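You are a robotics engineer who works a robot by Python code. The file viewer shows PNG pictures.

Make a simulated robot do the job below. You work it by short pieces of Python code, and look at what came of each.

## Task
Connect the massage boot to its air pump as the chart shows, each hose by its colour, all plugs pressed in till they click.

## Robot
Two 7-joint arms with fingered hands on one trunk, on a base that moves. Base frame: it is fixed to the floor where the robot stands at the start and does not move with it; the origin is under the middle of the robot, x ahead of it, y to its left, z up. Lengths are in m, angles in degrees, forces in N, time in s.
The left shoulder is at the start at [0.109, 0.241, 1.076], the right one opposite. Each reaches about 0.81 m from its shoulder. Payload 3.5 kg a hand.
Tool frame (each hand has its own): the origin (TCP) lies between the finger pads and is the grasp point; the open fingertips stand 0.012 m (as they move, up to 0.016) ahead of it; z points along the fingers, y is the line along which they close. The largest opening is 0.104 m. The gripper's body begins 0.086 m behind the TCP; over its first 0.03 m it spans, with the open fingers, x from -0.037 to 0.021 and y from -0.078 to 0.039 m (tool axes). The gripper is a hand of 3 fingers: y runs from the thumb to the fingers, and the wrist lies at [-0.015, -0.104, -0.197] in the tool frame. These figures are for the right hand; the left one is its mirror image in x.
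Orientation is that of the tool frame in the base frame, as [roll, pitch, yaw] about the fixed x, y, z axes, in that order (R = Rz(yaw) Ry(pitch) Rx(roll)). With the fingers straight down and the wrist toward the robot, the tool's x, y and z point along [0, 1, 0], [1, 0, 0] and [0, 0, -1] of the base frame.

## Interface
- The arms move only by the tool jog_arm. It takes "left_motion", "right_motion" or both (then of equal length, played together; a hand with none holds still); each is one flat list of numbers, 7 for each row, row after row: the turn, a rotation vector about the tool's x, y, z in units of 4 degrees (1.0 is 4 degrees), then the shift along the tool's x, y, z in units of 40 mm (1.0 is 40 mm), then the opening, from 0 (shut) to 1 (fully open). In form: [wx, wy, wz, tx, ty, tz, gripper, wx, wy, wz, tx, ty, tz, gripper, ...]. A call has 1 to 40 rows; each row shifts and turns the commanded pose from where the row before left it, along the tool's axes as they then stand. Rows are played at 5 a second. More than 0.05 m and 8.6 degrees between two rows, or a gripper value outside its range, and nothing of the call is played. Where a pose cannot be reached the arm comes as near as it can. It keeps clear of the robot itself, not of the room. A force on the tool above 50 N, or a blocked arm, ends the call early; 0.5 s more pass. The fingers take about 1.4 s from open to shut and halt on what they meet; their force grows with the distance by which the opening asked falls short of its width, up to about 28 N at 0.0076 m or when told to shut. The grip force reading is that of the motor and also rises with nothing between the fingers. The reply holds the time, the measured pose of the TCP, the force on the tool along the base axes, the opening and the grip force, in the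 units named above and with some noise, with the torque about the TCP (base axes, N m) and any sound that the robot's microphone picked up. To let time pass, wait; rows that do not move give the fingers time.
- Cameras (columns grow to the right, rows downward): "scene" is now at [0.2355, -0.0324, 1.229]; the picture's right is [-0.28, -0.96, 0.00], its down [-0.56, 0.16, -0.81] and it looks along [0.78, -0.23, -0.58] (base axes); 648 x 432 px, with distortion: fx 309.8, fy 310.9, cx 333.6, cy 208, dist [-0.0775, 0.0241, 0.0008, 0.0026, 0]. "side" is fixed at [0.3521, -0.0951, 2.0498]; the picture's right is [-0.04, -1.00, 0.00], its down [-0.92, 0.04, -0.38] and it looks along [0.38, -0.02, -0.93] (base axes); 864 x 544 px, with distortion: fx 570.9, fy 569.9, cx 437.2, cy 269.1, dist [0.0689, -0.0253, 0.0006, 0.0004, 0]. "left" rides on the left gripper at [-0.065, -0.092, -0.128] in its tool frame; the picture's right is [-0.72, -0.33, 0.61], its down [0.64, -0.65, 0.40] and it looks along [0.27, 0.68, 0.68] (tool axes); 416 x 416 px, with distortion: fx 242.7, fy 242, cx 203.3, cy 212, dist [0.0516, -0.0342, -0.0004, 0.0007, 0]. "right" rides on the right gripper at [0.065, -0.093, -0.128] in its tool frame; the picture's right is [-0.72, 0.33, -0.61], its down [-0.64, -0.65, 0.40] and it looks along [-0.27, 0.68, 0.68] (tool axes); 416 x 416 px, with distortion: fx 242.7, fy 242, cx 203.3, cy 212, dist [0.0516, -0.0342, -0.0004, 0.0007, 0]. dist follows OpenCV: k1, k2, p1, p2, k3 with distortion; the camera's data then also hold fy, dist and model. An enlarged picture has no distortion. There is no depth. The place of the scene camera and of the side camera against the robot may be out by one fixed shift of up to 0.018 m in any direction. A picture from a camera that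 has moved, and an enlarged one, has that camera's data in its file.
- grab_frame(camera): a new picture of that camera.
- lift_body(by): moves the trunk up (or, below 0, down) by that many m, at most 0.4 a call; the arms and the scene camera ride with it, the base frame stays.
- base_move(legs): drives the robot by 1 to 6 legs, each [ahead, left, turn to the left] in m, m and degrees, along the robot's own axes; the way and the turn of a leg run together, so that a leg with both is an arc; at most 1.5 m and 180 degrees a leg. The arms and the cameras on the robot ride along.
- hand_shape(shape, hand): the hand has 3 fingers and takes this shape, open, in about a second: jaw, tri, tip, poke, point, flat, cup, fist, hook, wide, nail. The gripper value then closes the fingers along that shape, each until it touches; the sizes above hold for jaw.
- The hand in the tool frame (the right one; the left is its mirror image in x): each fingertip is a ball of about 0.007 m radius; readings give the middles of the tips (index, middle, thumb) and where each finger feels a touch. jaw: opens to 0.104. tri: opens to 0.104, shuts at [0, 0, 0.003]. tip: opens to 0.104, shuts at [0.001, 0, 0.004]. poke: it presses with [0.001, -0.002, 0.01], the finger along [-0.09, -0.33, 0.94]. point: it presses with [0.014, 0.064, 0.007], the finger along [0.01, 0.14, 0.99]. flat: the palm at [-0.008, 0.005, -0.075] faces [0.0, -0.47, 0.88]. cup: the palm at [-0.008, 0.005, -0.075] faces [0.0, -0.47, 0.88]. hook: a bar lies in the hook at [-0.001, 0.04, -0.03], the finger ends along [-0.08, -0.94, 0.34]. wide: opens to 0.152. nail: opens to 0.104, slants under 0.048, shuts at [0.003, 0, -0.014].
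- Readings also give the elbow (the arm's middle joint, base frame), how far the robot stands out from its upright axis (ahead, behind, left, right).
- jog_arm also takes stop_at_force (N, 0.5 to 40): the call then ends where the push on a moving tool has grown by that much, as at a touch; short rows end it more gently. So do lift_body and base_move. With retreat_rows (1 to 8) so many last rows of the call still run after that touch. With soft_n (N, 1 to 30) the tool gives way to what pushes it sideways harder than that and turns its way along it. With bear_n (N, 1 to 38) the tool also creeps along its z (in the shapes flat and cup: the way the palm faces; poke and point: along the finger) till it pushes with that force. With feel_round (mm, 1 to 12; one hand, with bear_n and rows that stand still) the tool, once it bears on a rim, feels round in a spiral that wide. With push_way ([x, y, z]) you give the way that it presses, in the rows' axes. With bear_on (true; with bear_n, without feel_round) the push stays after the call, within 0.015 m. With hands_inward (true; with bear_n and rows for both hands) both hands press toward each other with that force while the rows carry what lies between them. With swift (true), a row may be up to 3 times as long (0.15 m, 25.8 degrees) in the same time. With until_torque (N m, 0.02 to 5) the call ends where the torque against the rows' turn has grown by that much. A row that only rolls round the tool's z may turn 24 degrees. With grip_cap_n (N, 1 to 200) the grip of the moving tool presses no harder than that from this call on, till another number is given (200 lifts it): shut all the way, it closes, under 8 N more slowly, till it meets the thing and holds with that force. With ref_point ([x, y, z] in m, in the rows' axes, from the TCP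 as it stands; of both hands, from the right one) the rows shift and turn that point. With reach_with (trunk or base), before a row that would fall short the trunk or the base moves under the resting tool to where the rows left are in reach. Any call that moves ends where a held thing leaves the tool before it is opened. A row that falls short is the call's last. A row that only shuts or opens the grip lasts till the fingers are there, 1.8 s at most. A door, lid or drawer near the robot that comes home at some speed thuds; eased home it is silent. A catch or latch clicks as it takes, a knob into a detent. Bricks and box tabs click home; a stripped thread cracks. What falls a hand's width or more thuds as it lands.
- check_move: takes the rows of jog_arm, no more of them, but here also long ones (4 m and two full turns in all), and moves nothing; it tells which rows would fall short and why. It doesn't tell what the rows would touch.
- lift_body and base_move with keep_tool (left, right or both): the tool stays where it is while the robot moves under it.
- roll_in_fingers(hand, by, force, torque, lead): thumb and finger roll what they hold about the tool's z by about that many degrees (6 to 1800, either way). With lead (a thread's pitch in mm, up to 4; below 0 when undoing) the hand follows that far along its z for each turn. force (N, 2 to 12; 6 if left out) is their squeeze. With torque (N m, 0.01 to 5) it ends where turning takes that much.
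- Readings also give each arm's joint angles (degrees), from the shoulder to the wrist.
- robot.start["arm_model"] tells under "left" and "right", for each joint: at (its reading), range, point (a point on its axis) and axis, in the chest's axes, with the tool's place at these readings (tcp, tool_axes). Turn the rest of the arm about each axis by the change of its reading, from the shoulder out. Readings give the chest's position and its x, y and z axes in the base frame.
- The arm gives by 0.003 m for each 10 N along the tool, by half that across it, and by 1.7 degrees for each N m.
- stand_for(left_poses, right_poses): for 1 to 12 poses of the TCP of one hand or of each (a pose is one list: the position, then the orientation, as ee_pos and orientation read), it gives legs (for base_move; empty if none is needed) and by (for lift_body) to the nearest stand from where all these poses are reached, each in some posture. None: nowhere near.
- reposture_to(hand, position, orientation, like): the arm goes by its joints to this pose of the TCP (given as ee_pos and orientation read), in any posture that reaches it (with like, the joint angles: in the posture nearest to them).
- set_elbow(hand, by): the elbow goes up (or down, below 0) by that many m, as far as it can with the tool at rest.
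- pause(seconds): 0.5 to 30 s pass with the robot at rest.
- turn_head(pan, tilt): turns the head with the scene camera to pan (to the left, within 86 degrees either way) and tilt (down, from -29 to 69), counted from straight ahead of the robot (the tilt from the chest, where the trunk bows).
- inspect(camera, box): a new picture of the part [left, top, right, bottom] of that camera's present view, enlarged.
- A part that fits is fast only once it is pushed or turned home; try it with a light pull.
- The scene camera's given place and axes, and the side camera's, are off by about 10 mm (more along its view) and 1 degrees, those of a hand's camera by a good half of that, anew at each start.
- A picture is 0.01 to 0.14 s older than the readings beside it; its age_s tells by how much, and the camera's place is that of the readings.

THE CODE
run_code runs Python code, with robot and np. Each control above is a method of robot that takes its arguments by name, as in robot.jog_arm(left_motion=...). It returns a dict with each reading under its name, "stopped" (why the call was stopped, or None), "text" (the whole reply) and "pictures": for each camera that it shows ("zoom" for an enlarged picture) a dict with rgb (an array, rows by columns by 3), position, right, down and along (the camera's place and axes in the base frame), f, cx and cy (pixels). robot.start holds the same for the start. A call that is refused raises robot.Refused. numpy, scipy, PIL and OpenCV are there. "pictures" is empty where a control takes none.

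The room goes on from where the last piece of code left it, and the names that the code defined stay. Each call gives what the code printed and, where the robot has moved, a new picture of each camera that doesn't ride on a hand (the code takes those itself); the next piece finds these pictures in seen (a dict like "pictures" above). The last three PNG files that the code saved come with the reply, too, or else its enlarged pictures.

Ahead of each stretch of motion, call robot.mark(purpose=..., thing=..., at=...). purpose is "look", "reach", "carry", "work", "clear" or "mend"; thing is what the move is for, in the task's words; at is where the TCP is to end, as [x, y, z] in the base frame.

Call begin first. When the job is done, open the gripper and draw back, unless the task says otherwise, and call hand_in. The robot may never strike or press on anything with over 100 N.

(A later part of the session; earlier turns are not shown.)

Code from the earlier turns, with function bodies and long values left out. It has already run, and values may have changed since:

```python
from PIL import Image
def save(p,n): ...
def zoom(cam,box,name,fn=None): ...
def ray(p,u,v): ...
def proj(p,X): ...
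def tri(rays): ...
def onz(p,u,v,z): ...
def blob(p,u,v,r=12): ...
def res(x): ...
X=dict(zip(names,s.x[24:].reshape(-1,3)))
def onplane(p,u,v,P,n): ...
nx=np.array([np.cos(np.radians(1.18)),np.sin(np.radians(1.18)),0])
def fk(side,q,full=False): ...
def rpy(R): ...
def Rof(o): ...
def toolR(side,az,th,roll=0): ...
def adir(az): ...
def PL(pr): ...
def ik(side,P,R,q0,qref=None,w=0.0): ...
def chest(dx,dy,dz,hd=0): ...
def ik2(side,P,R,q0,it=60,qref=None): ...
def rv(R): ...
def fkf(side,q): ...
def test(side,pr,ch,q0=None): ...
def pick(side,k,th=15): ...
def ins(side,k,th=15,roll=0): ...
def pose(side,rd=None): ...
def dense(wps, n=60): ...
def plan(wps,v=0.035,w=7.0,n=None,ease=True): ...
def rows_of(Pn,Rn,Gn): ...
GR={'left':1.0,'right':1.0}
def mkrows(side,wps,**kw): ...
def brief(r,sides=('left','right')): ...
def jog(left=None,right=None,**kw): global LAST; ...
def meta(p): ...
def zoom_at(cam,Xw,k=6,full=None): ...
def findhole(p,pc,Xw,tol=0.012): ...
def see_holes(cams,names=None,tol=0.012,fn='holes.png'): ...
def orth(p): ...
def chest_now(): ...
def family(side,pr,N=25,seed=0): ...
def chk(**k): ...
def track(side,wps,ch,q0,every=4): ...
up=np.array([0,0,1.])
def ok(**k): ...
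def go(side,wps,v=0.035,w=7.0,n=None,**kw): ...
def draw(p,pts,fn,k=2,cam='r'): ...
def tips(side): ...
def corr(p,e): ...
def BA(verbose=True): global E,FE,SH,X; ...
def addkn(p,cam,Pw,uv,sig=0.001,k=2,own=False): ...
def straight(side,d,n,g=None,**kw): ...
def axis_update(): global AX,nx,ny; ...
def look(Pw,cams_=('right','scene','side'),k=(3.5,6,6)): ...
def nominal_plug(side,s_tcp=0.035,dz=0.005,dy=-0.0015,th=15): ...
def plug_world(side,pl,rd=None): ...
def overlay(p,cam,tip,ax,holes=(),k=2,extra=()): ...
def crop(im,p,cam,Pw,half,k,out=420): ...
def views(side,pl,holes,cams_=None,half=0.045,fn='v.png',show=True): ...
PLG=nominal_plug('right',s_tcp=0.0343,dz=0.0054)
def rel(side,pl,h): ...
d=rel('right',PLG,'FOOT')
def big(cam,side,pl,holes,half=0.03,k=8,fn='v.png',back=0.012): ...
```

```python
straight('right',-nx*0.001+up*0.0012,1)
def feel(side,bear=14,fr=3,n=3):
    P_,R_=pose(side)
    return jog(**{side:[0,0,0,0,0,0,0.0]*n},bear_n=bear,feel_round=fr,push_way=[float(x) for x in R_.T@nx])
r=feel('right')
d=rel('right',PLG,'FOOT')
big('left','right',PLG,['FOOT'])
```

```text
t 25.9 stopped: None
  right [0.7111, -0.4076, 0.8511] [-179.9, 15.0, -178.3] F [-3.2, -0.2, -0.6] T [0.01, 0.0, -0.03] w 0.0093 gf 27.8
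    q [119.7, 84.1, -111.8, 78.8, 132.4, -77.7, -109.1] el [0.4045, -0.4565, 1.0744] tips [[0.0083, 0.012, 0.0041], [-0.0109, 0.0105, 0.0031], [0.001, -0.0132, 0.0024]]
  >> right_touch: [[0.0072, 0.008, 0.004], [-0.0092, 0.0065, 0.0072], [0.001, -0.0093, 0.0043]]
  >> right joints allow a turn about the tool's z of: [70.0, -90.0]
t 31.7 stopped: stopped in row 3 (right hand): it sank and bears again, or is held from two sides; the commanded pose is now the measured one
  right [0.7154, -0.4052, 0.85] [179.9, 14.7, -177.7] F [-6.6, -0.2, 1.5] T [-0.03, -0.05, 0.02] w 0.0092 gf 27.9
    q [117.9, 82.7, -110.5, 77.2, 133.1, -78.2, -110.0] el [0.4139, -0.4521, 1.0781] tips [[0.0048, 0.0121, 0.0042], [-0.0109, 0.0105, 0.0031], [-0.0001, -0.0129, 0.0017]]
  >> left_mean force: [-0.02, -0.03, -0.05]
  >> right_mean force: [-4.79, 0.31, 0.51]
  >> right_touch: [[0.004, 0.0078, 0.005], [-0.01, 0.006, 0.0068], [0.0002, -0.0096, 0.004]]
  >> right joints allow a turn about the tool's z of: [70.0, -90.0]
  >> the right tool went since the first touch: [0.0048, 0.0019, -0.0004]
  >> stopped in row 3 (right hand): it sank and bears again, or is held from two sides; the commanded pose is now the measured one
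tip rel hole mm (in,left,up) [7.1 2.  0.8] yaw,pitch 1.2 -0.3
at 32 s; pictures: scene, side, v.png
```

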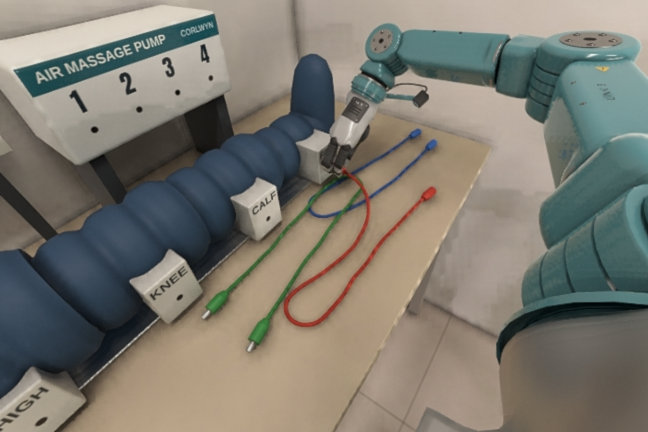

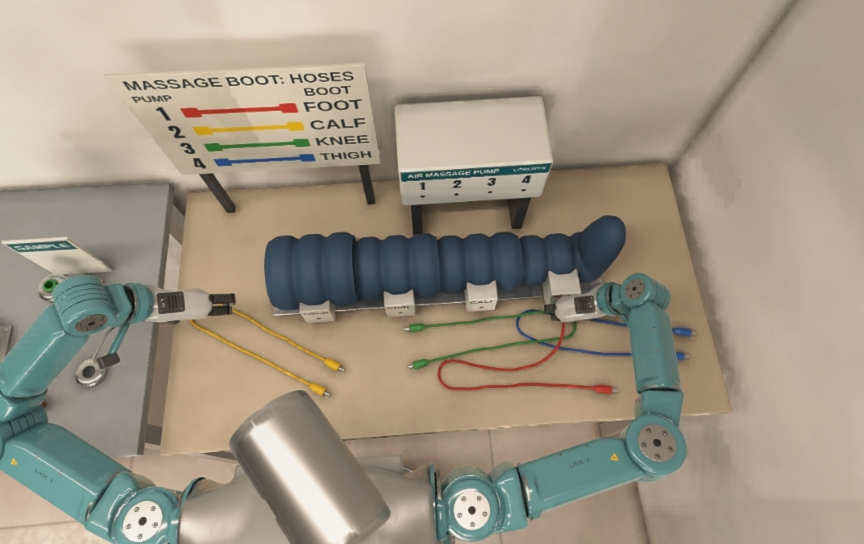

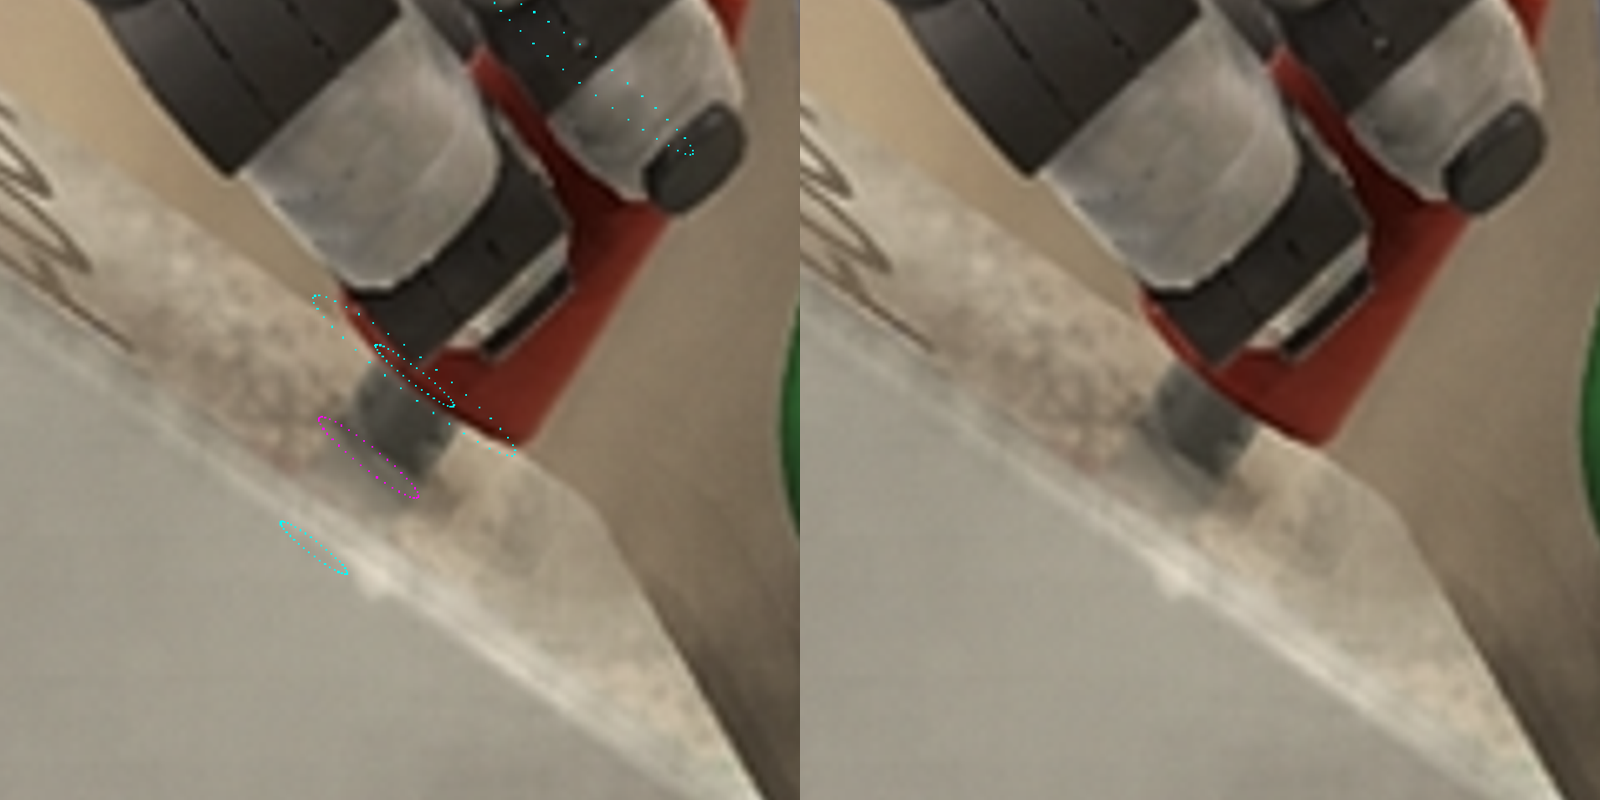

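```python
r=straight('right',nx*0.014,9,stop_at_force=20)
d=rel('right',PLG,'FOOT')
big('left','right',PLG,['FOOT'])
```

```text
t 34.0 stopped: None
  right [0.7286, -0.4041, 0.8559] [179.7, 15.1, -177.9] F [-10.1, -3.8, 13.4] T [-0.04, 0.04, -0.09] w 0.0055 gf 4.9
    q [117.5, 80.1, -109.8, 74.1, 134.0, -78.7, -110.0] el [0.429, -0.4523, 1.0785] tips [[0.0047, 0.0045, 0.0035], [-0.0112, 0.0017, 0.0008], [0.0046, -0.0069, 0.0016]]
  >> right_touch: [[0.0081, 0.0045, 0.0084], [-0.0149, -0.0001, 0.0049], [0.0033, -0.0074, 0.0071]]
  >> right joints allow a turn about the tool's z of: [70.0, -90.0]
tip rel hole mm (in,left,up) [20.4  2.8  6.9] yaw,pitch 1.0 0.1
at 34 s; pictures: scene, side, v.png
```

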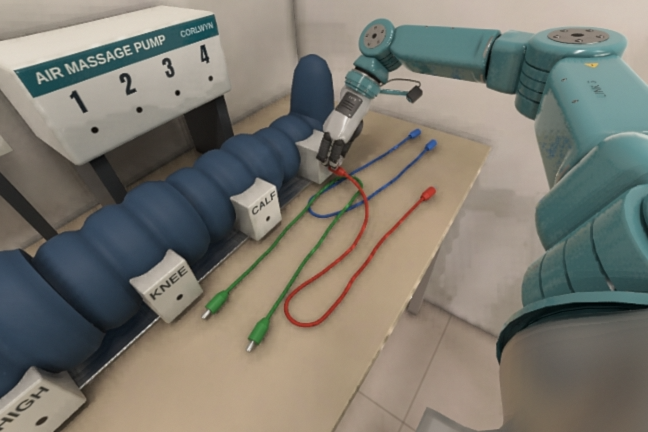

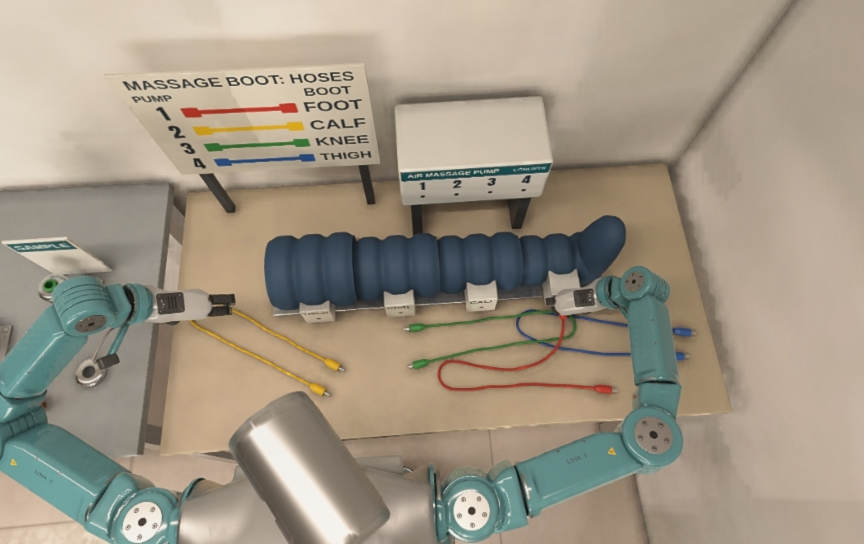

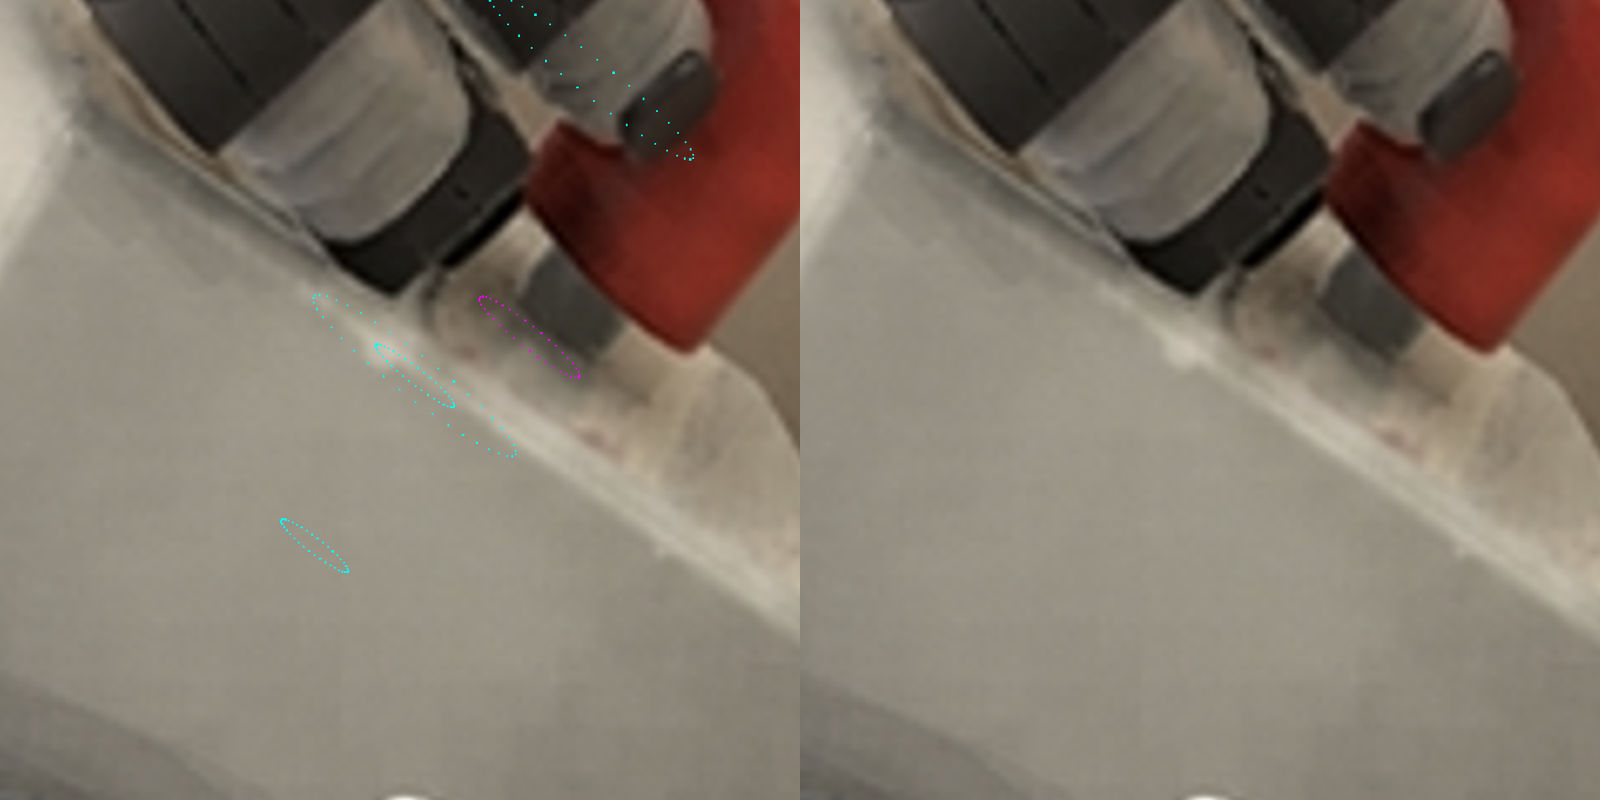

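```python
robot.mark(purpose='mend',thing='red plug half in FOOT socket',at=[0.695,-0.405,0.843])
P0,R0=pose('right')
rows=mkrows('right',[(P0+up*0.012-nx*0.006,R0,0.05),(P0+up*0.025-nx*0.035,toolR('right',AX,30),0.3)],v=0.012,w=5)
if ok(right_motion=rows): jog(right=rows)
r=robot.hand_shape(shape='tip',hand='right');LAST=r;GR['right']=1.0;brief(r,['right'])
L=look(X['FOOT']-nx*0.025,('right','scene','left'),k=(1.3,4,6))
```

```text
t 35.8 stopped: None
  right [0.6971, -0.4052, 0.8744] [180.0, 29.6, -178.6] F [-0.8, -0.2, -0.3] T [0.01, 0.0, 0.01] w 0.0296 gf 0.2
    q [119.6, 97.1, -106.0, 92.5, 131.1, -69.6, -114.5] el [0.3412, -0.4624, 1.0635] tips [[0.0054, 0.022, 0.004], [-0.0107, 0.0237, 0.0037], [0.0002, -0.023, 0.0033]]
  >> right joints allow a turn about the tool's z of: [80.0, -110.0]
t 36.7 stopped: None
  right [0.6971, -0.4052, 0.8739] [179.9, 29.5, -178.5] F [-0.4, -0.2, -0.1] T [0.02, 0.0, 0.0] w 0.0955 gf 0.0
    q [119.5, 97.0, -106.1, 92.3, 131.2, -69.7, -114.6] el [0.3412, -0.4624, 1.0635] tips [[0.001, 0.0555, 0.004], [-0.009, -0.0044, -0.0444], [0.0001, -0.0588, 0.0021]]
at 37 s; pictures: scene, side, a.png, b.png, c.png
```

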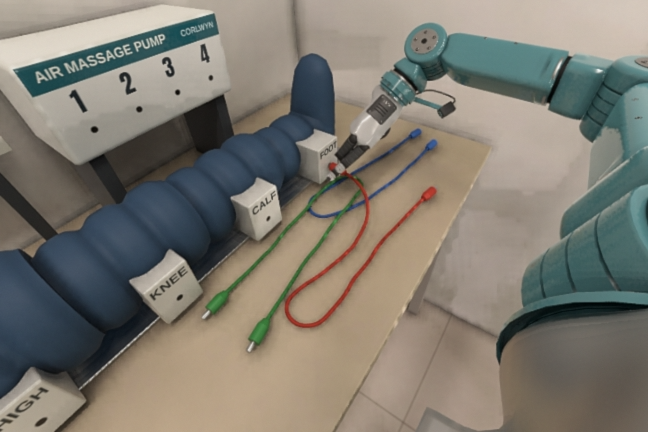

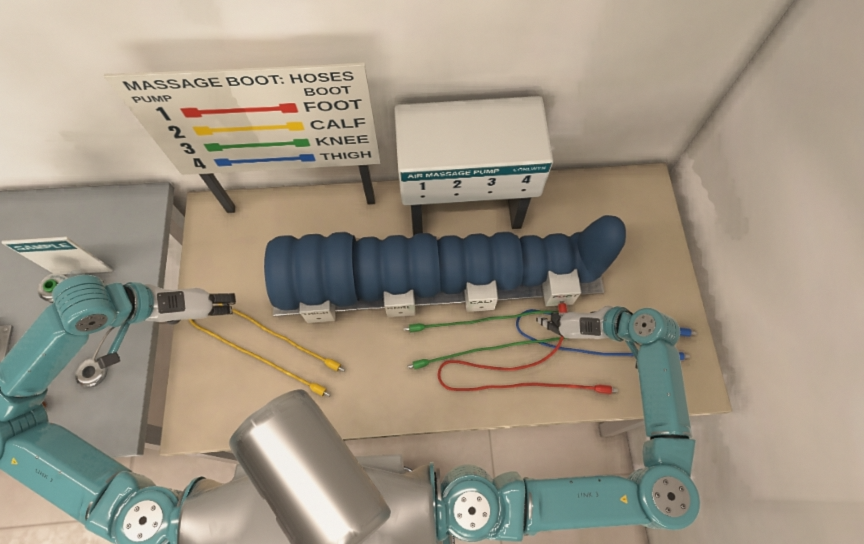

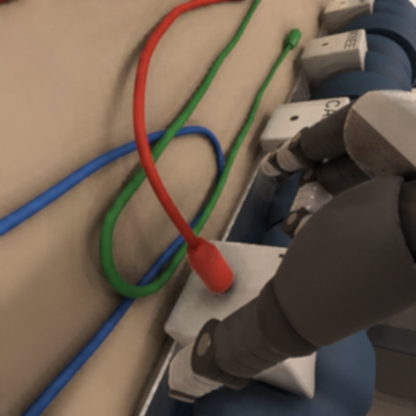

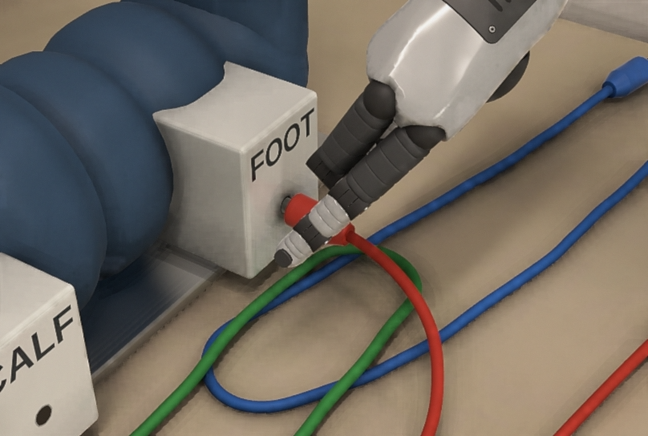

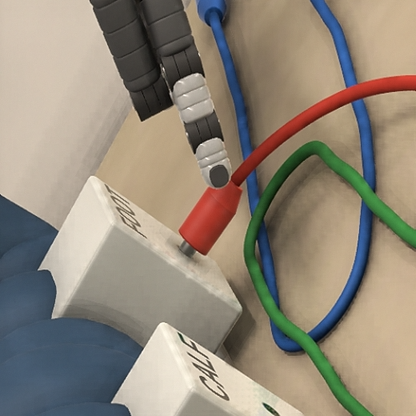

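```python
see_holes(['right'],names=['CALF','KNEE','THIGH'],tol=0.008,fn=None);BA()
def wplug(side,tipw,axw):
    P_,R_=pose(side);return R_.T@(tipw-P_),R_.T@axw
V=views('right',wplug('right',X['FOOT']+nx*0.007,nx),['FOOT'],half=0.04)
```

```text
right CALF off mm [-0.8  1. ] area 1.05
right KNEE off mm [-0.5  0.5] area 0.92
cost 30.9 n 442 worst 2.1 SH [ 0.0043 -0.0042  0.0033]
s [-0.3198  0.3913  0.3927] [ 0.0059  0.0067 -0.0015] sd [0.0025 0.0044 0.0048]
c [ 0.0037 -0.3328  1.0049] [-0.0079 -0.001  -0.0049] sd [0.0016 0.0038 0.0034]
l [-0.2616 -0.1918 -0.3334] [ 0.006  -0.0024  0.0034] sd [0.0011 0.0011 0.0012]
r [0.2554 0.2856 0.2097] [ 0.0024 -0.0098  0.0089] sd [0.0006 0.0006 0.0009]
P1 [ 0.9319 -0.1094  1.0108] [0.0007 0.0008 0.0008]
P2 [ 0.9334 -0.1793  1.0108] [0.0007 0.0007 0.0008]
P3 [ 0.9349 -0.2493  1.0108] [0.0007 0.0007 0.0008]
P4 [ 0.9363 -0.3192  1.0108] [0.0007 0.0007 0.0008]
THIGH [0.7319 0.1313 0.843 ] [0.0008 0.0008 0.0008]
KNEE [ 0.7357 -0.0486  0.843 ] [0.0006 0.0007 0.0008]
CALF [ 0.7395 -0.2283  0.843 ] [0.0005 0.0006 0.0007]
FOOT [ 0.7433 -0.4082  0.843 ] [0.0006 0.0006 0.0007]
R1t [ 0.5955 -0.5418  0.8094] [0.001  0.0011 0.0011]
R1r [ 0.6067 -0.4948  0.8091] [0.001  0.001  0.0011]
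at 37 s; pictures: v.png
```

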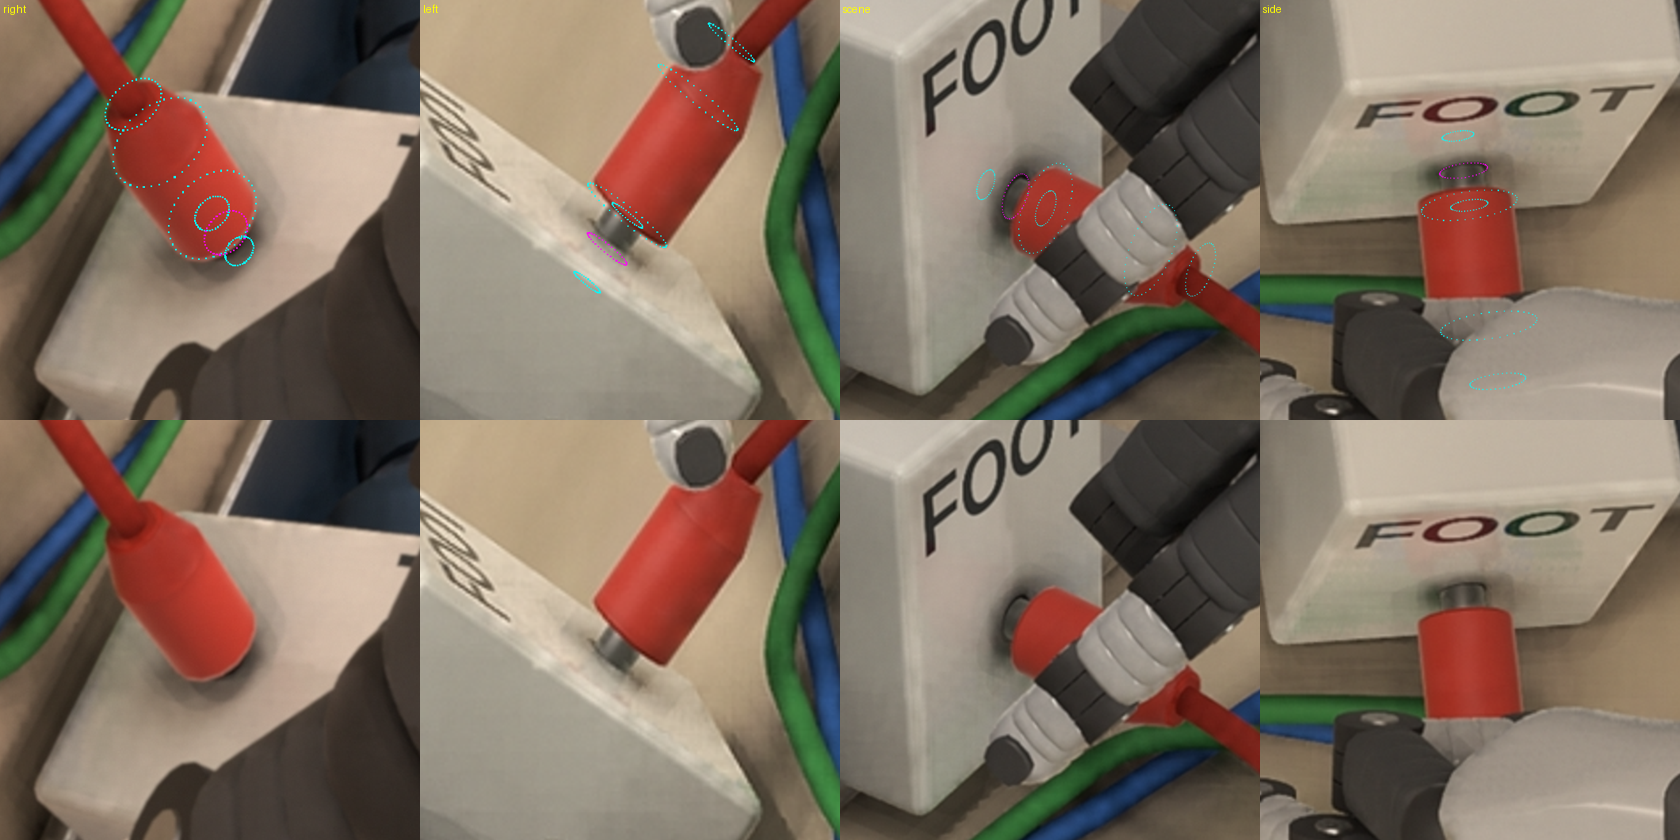

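```python
axis_update()
def ballTCP(side,C,R_,off=(0.0005,-0.001,0.003)):
    o=np.array(off)*[1 if side=='right' else -1,1,1];return C-R_@o
R45=toolR('right',AX,45)
C=X['FOOT']+nx*(0.007-0.0455)+ny*0.0015-up*0.0005
T_=ballTCP('right',C,R45)
go('right',[(T_+up*0.012-nx*0.003,R45,0.4),(T_,R45,0.27)],v=0.012,w=5)
V=views('right',wplug('right',X['FOOT']+nx*0.007,nx),['FOOT'],half=0.045)
```

```text
socket axis 1.2114124082551956
t 38.6 stopped: None
  right [0.7025, -0.4055, 0.8454] [-179.9, 45.1, -178.8] F [0.3, -0.4, -0.8] T [0.02, 0.01, -0.02] w 0.0305 gf 2.7
    q [120.6, 104.1, -115.1, 97.2, 139.3, -54.7, -135.2] el [0.3065, -0.4579, 1.0467] tips [[0.0008, 0.0178, 0.0028], [-0.0095, -0.0038, -0.0471], [-0.0005, -0.0205, 0.0014]]
  >> right joints allow a turn about the tool's z of: [140.0, -120.0]
   err mm [-0.5  1.   0.4] deg [-0.1 -0.1 -0.1]
at 39 s; pictures: scene, side, v.png
```

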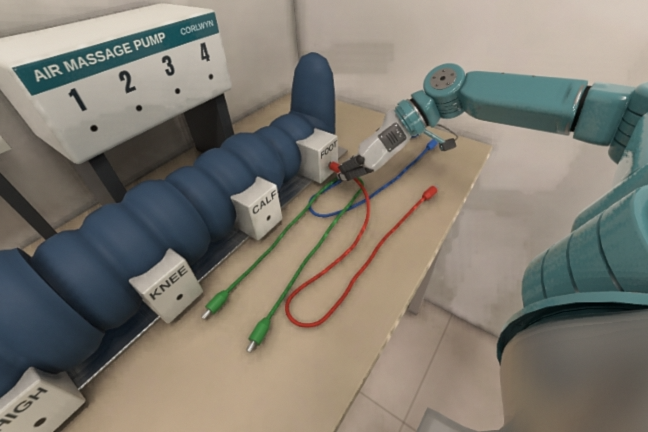

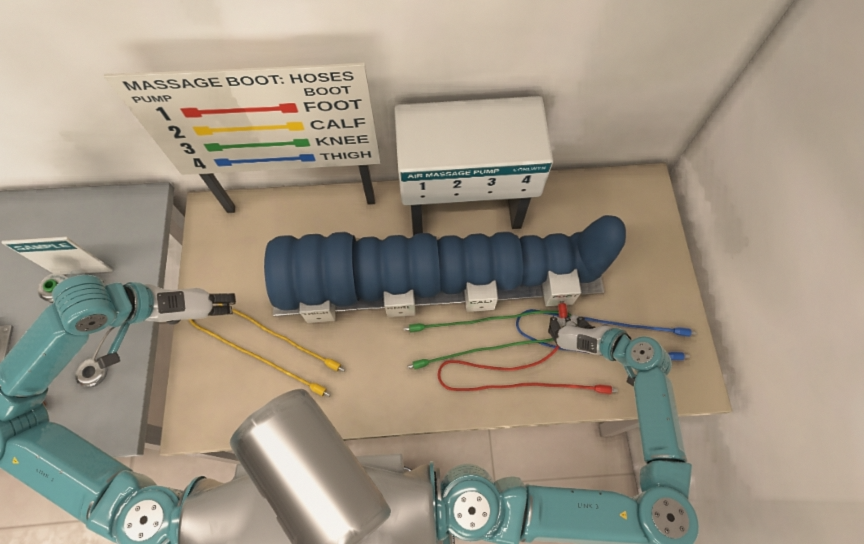

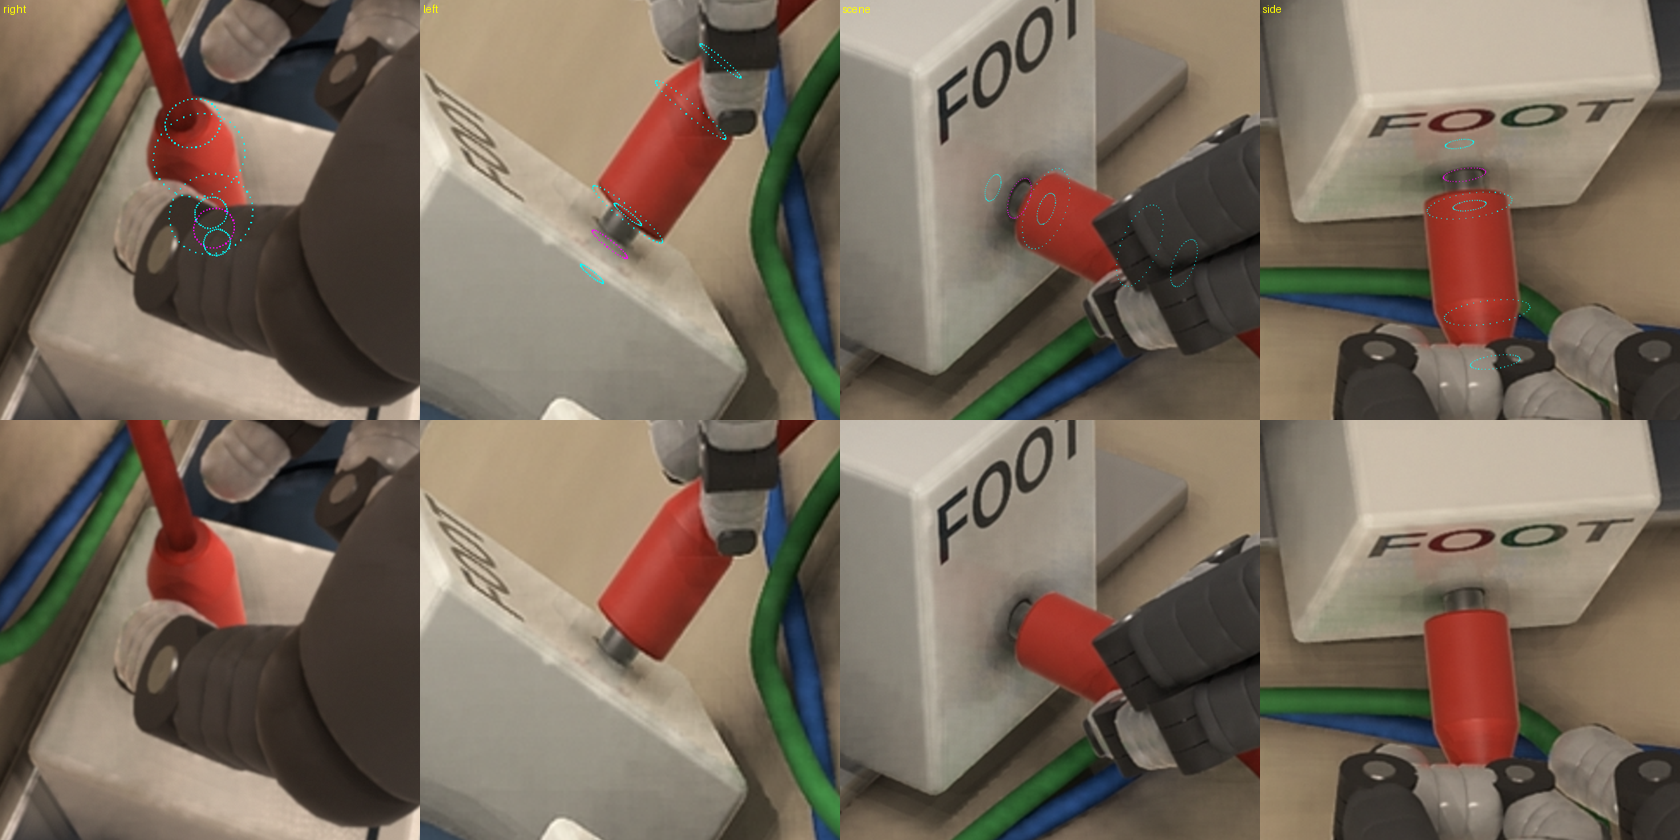

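```python
r=straight('right',nx*0.0005-up*0.0003,1,g=0.0)
V=views('right',wplug('right',X['FOOT']+nx*0.007,nx),['FOOT'],half=0.045)
```

```text
t 39.5 stopped: None
  right [0.7031, -0.4066, 0.8461] [-179.9, 45.1, -178.8] F [0.2, -1.4, 0.7] T [0.01, 0.0, -0.02] w 0.0188 gf 4.9
    q [120.5, 103.9, -115.2, 97.0, 139.4, -54.6, -135.3] el [0.3091, -0.4576, 1.0453] tips [[0.0012, 0.0125, 0.0018], [-0.0086, -0.004, -0.0484], [0.001, -0.0114, 0.0018]]
  >> right_touch: [-, -, [0.0003, -0.006, 0.0046]]
  >> right joints allow a turn about the tool's z of: [140.0, -120.0]
at 40 s; pictures: scene, side, v.png
```

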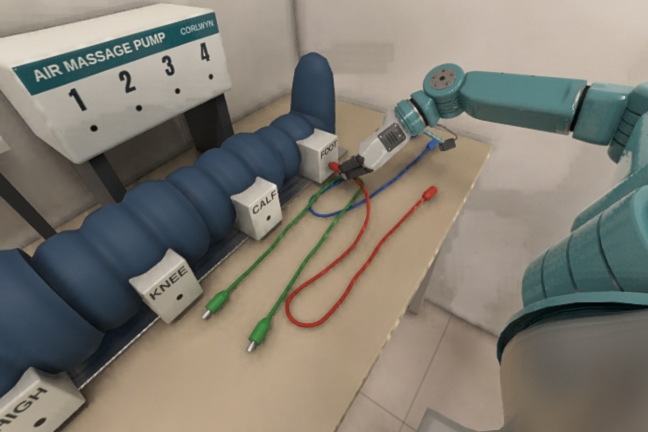

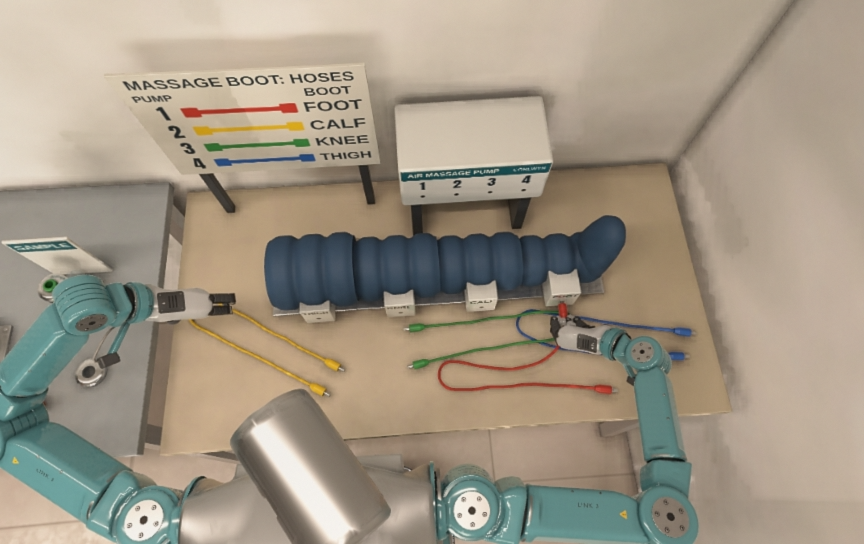

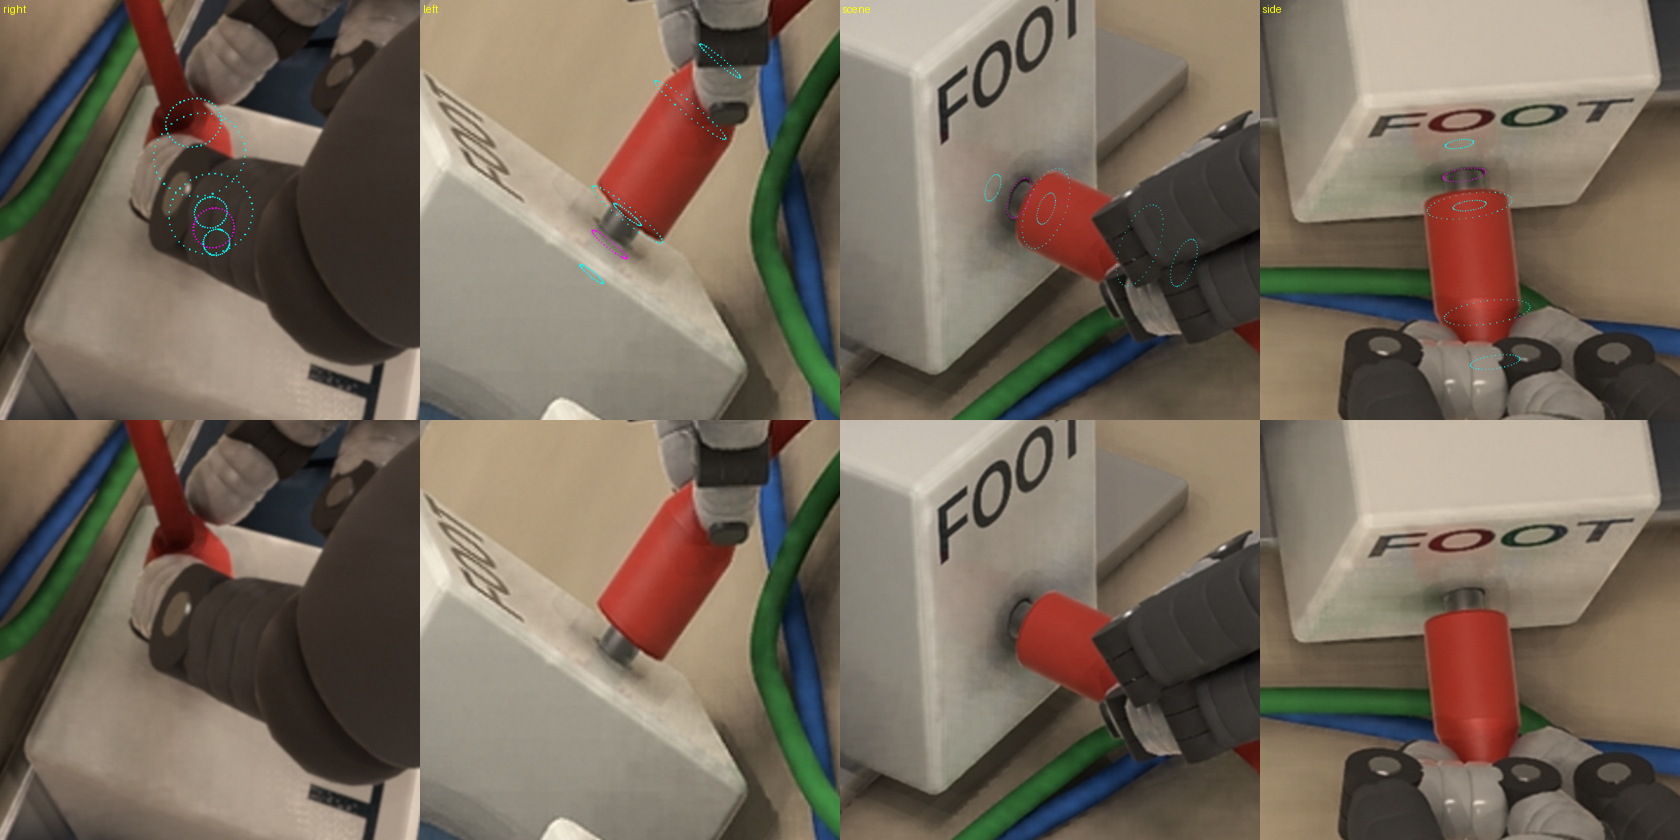

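```python
r=jog(right=[0,0,0,0,0,0,0.0]*3)
V=views('right',wplug('right',X['FOOT']+nx*0.007,nx),['FOOT'],half=0.045)
```

```text
t 40.3 stopped: None
  right [0.7034, -0.4065, 0.846] [-179.9, 45.1, -178.8] F [-0.6, -1.8, 0.3] T [0.01, -0.04, 0.03] w 0.013 gf 5.8
    q [120.5, 104.0, -115.1, 97.1, 139.4, -54.7, -135.2] el [0.3051, -0.4573, 1.0433] tips [[0.0007, 0.01, 0.0031], [-0.0092, -0.0034, -0.0512], [0.0008, -0.0112, 0.0023]]
  >> left_mean force: [-0.2, -0.04, -0.14]
  >> right_mean force: [-0.83, -0.97, 0.52]
  >> right_touch: [[0.0012, 0.0059, 0.0048], -, [0.0, -0.0056, 0.005]]
  >> right joints allow a turn about the tool's z of: [140.0, -120.0]
at 40 s; pictures: scene, side, v.png
```

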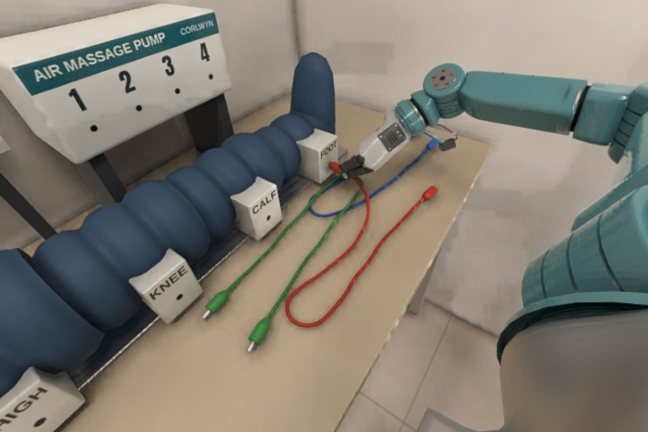

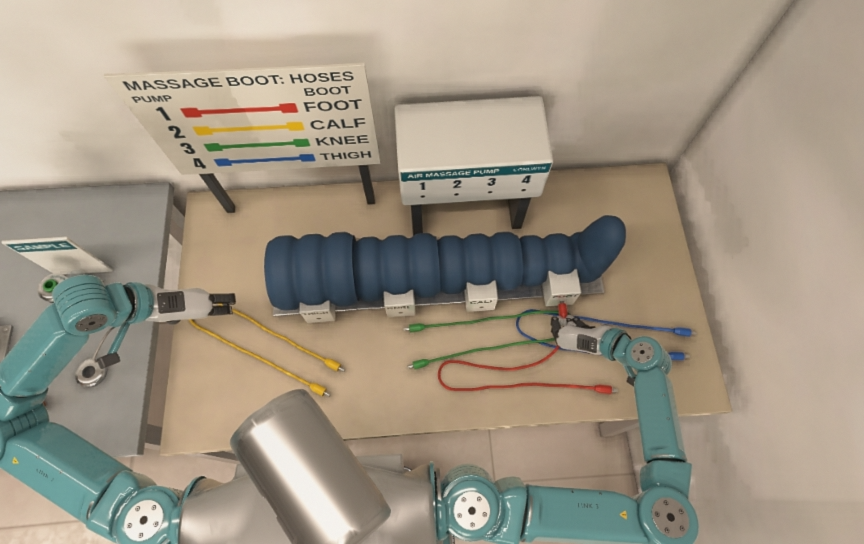

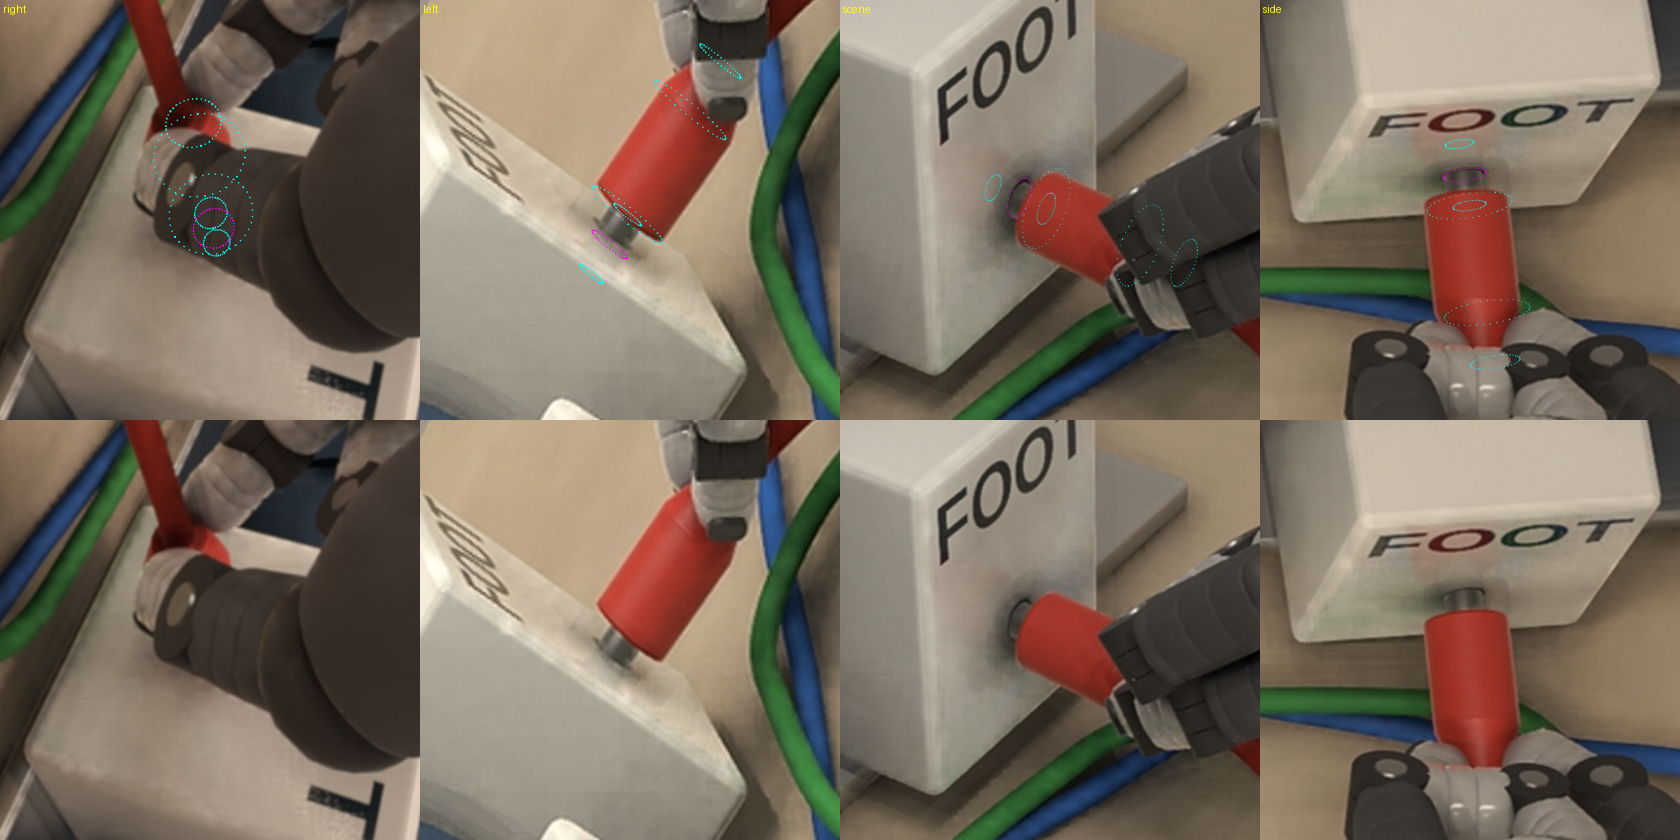

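```python
robot.mark(purpose='work',thing='press red plug into FOOT socket',at=[0.713,-0.408,0.846])
r=straight('right',nx*0.006-ny*0.0012,5,stop_at_force=18)
V=views('right',wplug('right',X['FOOT']+nx*0.007,nx),['FOOT'],half=0.045)
```

```text
t 41.6 stopped: None
  right [0.7052, -0.4072, 0.8466] [-180.0, 44.9, -179.0] F [-8.3, -2.3, 1.9] T [-0.01, 0.0, -0.01] w 0.0124 gf 5.0
    q [120.5, 103.1, -115.3, 96.2, 139.8, -54.8, -135.3] el [0.3094, -0.4595, 1.0473] tips [[0.0008, 0.0107, 0.0027], [-0.0092, -0.0034, -0.0512], [0.0023, -0.0114, 0.0015]]
  >> right_touch: [[0.001, 0.005, 0.005], -, [0.0018, -0.0049, 0.0044]]
  >> right joints allow a turn about the tool's z of: [140.0, -120.0]
at 42 s; pictures: scene, side, v.png
```

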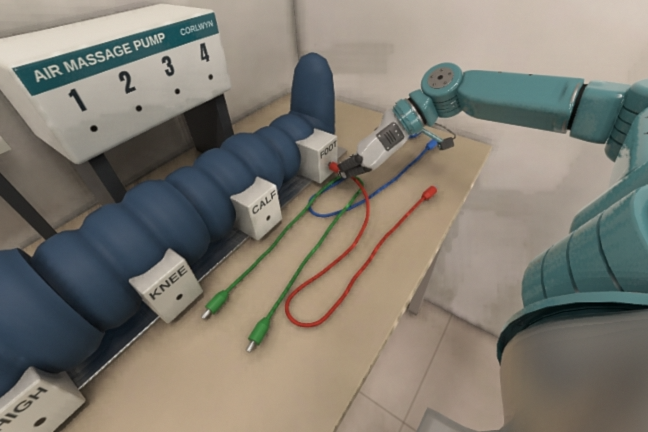

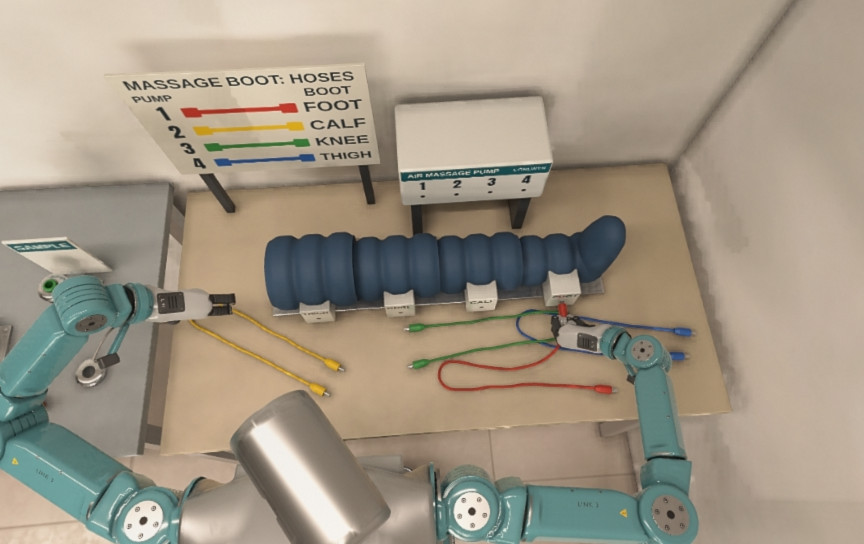

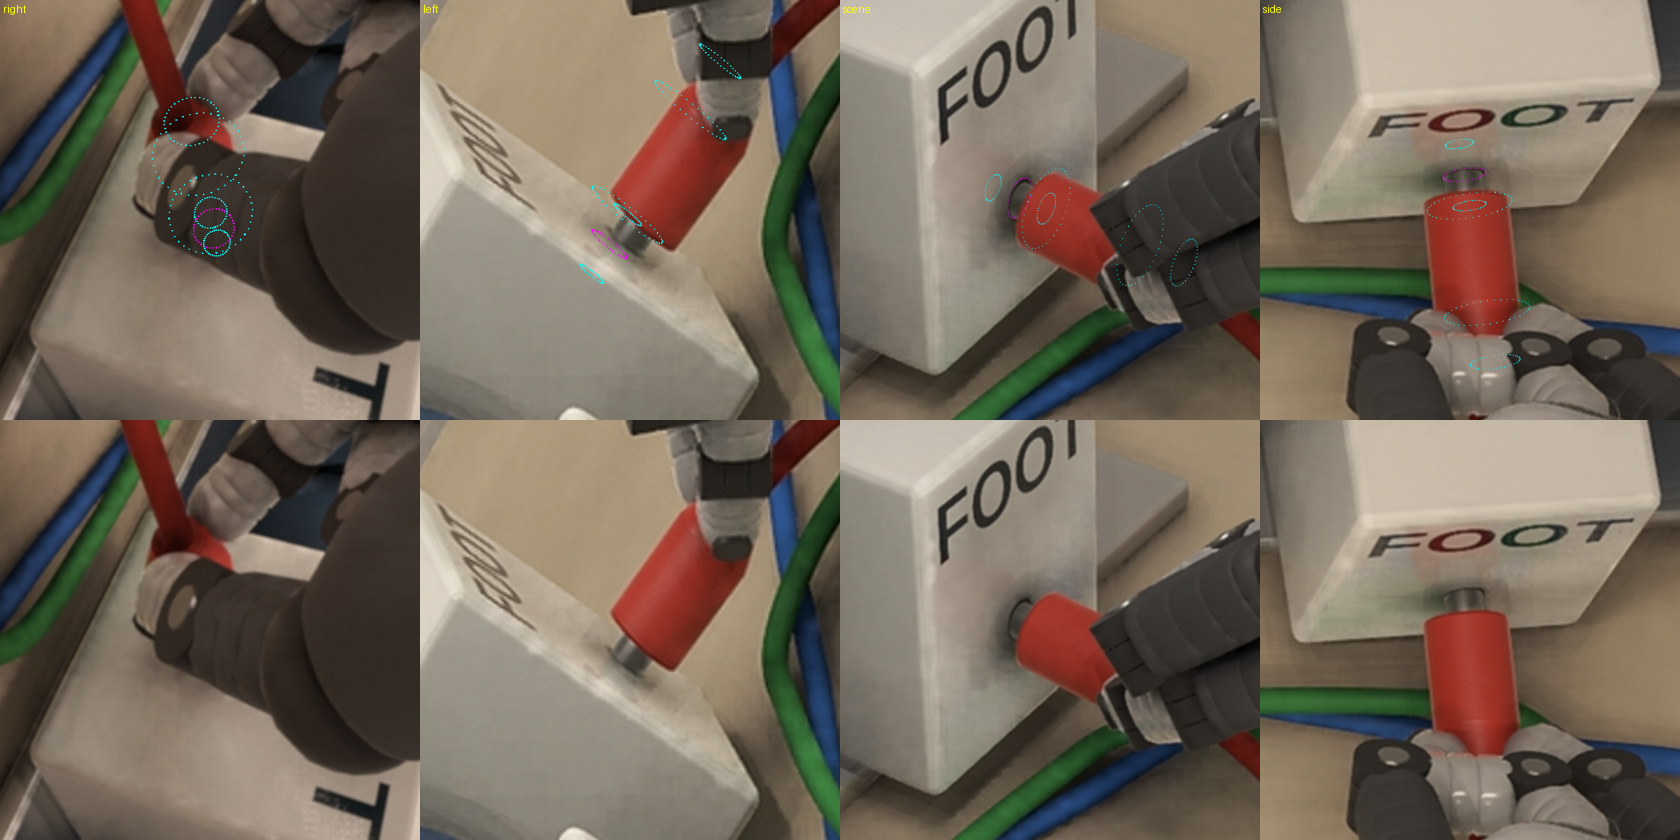

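```python
r=straight('right',-ny*0.003+up*0.001,3)
r=jog(right=[0,0,0,0,0,0,0.0]*2)
V=views('right',wplug('right',X['FOOT']+nx*0.007,nx),['FOOT'],half=0.045)
```

```text
t 42.4 stopped: None
  right [0.7043, -0.4098, 0.8477] [179.9, 45.1, -178.8] F [-6.6, 0.7, 1.5] T [0.01, 0.03, 0.02] w 0.0118 gf 4.9
    q [120.5, 103.0, -115.3, 95.8, 140.0, -55.1, -135.6] el [0.3088, -0.4572, 1.0441] tips [[0.0008, 0.0107, 0.0027], [-0.0092, -0.0034, -0.0512], [0.0011, -0.0115, 0.002]]
  >> right_touch: [[0.0014, 0.0067, 0.0053], -, [0.001, -0.005, 0.0056]]
  >> right joints allow a turn about the tool's z of: [140.0, -120.0]
t 42.8 stopped: None
  right [0.7044, -0.4098, 0.8478] [179.9, 45.1, -178.8] F [-6.5, 0.8, 1.2] T [0.01, -0.01, -0.01] w 0.0117 gf 5.2
    q [120.6, 103.0, -115.3, 95.7, 140.0, -55.2, -135.6] el [0.3088, -0.4572, 1.0441] tips [[0.0008, 0.0107, 0.0027], [-0.0092, -0.0034, -0.0512], [0.0011, -0.0115, 0.002]]
  >> left_mean force: [0.1, -0.01, 0.02]
  >> right_mean force: [-7.58, 1.22, 1.57]
  >> right_touch: [[0.0009, 0.0074, 0.005], -, [0.001, -0.0057, 0.0058]]
  >> right joints allow a turn about the tool's z of: [140.0, -120.0]
at 43 s; pictures: scene, side, v.png
```

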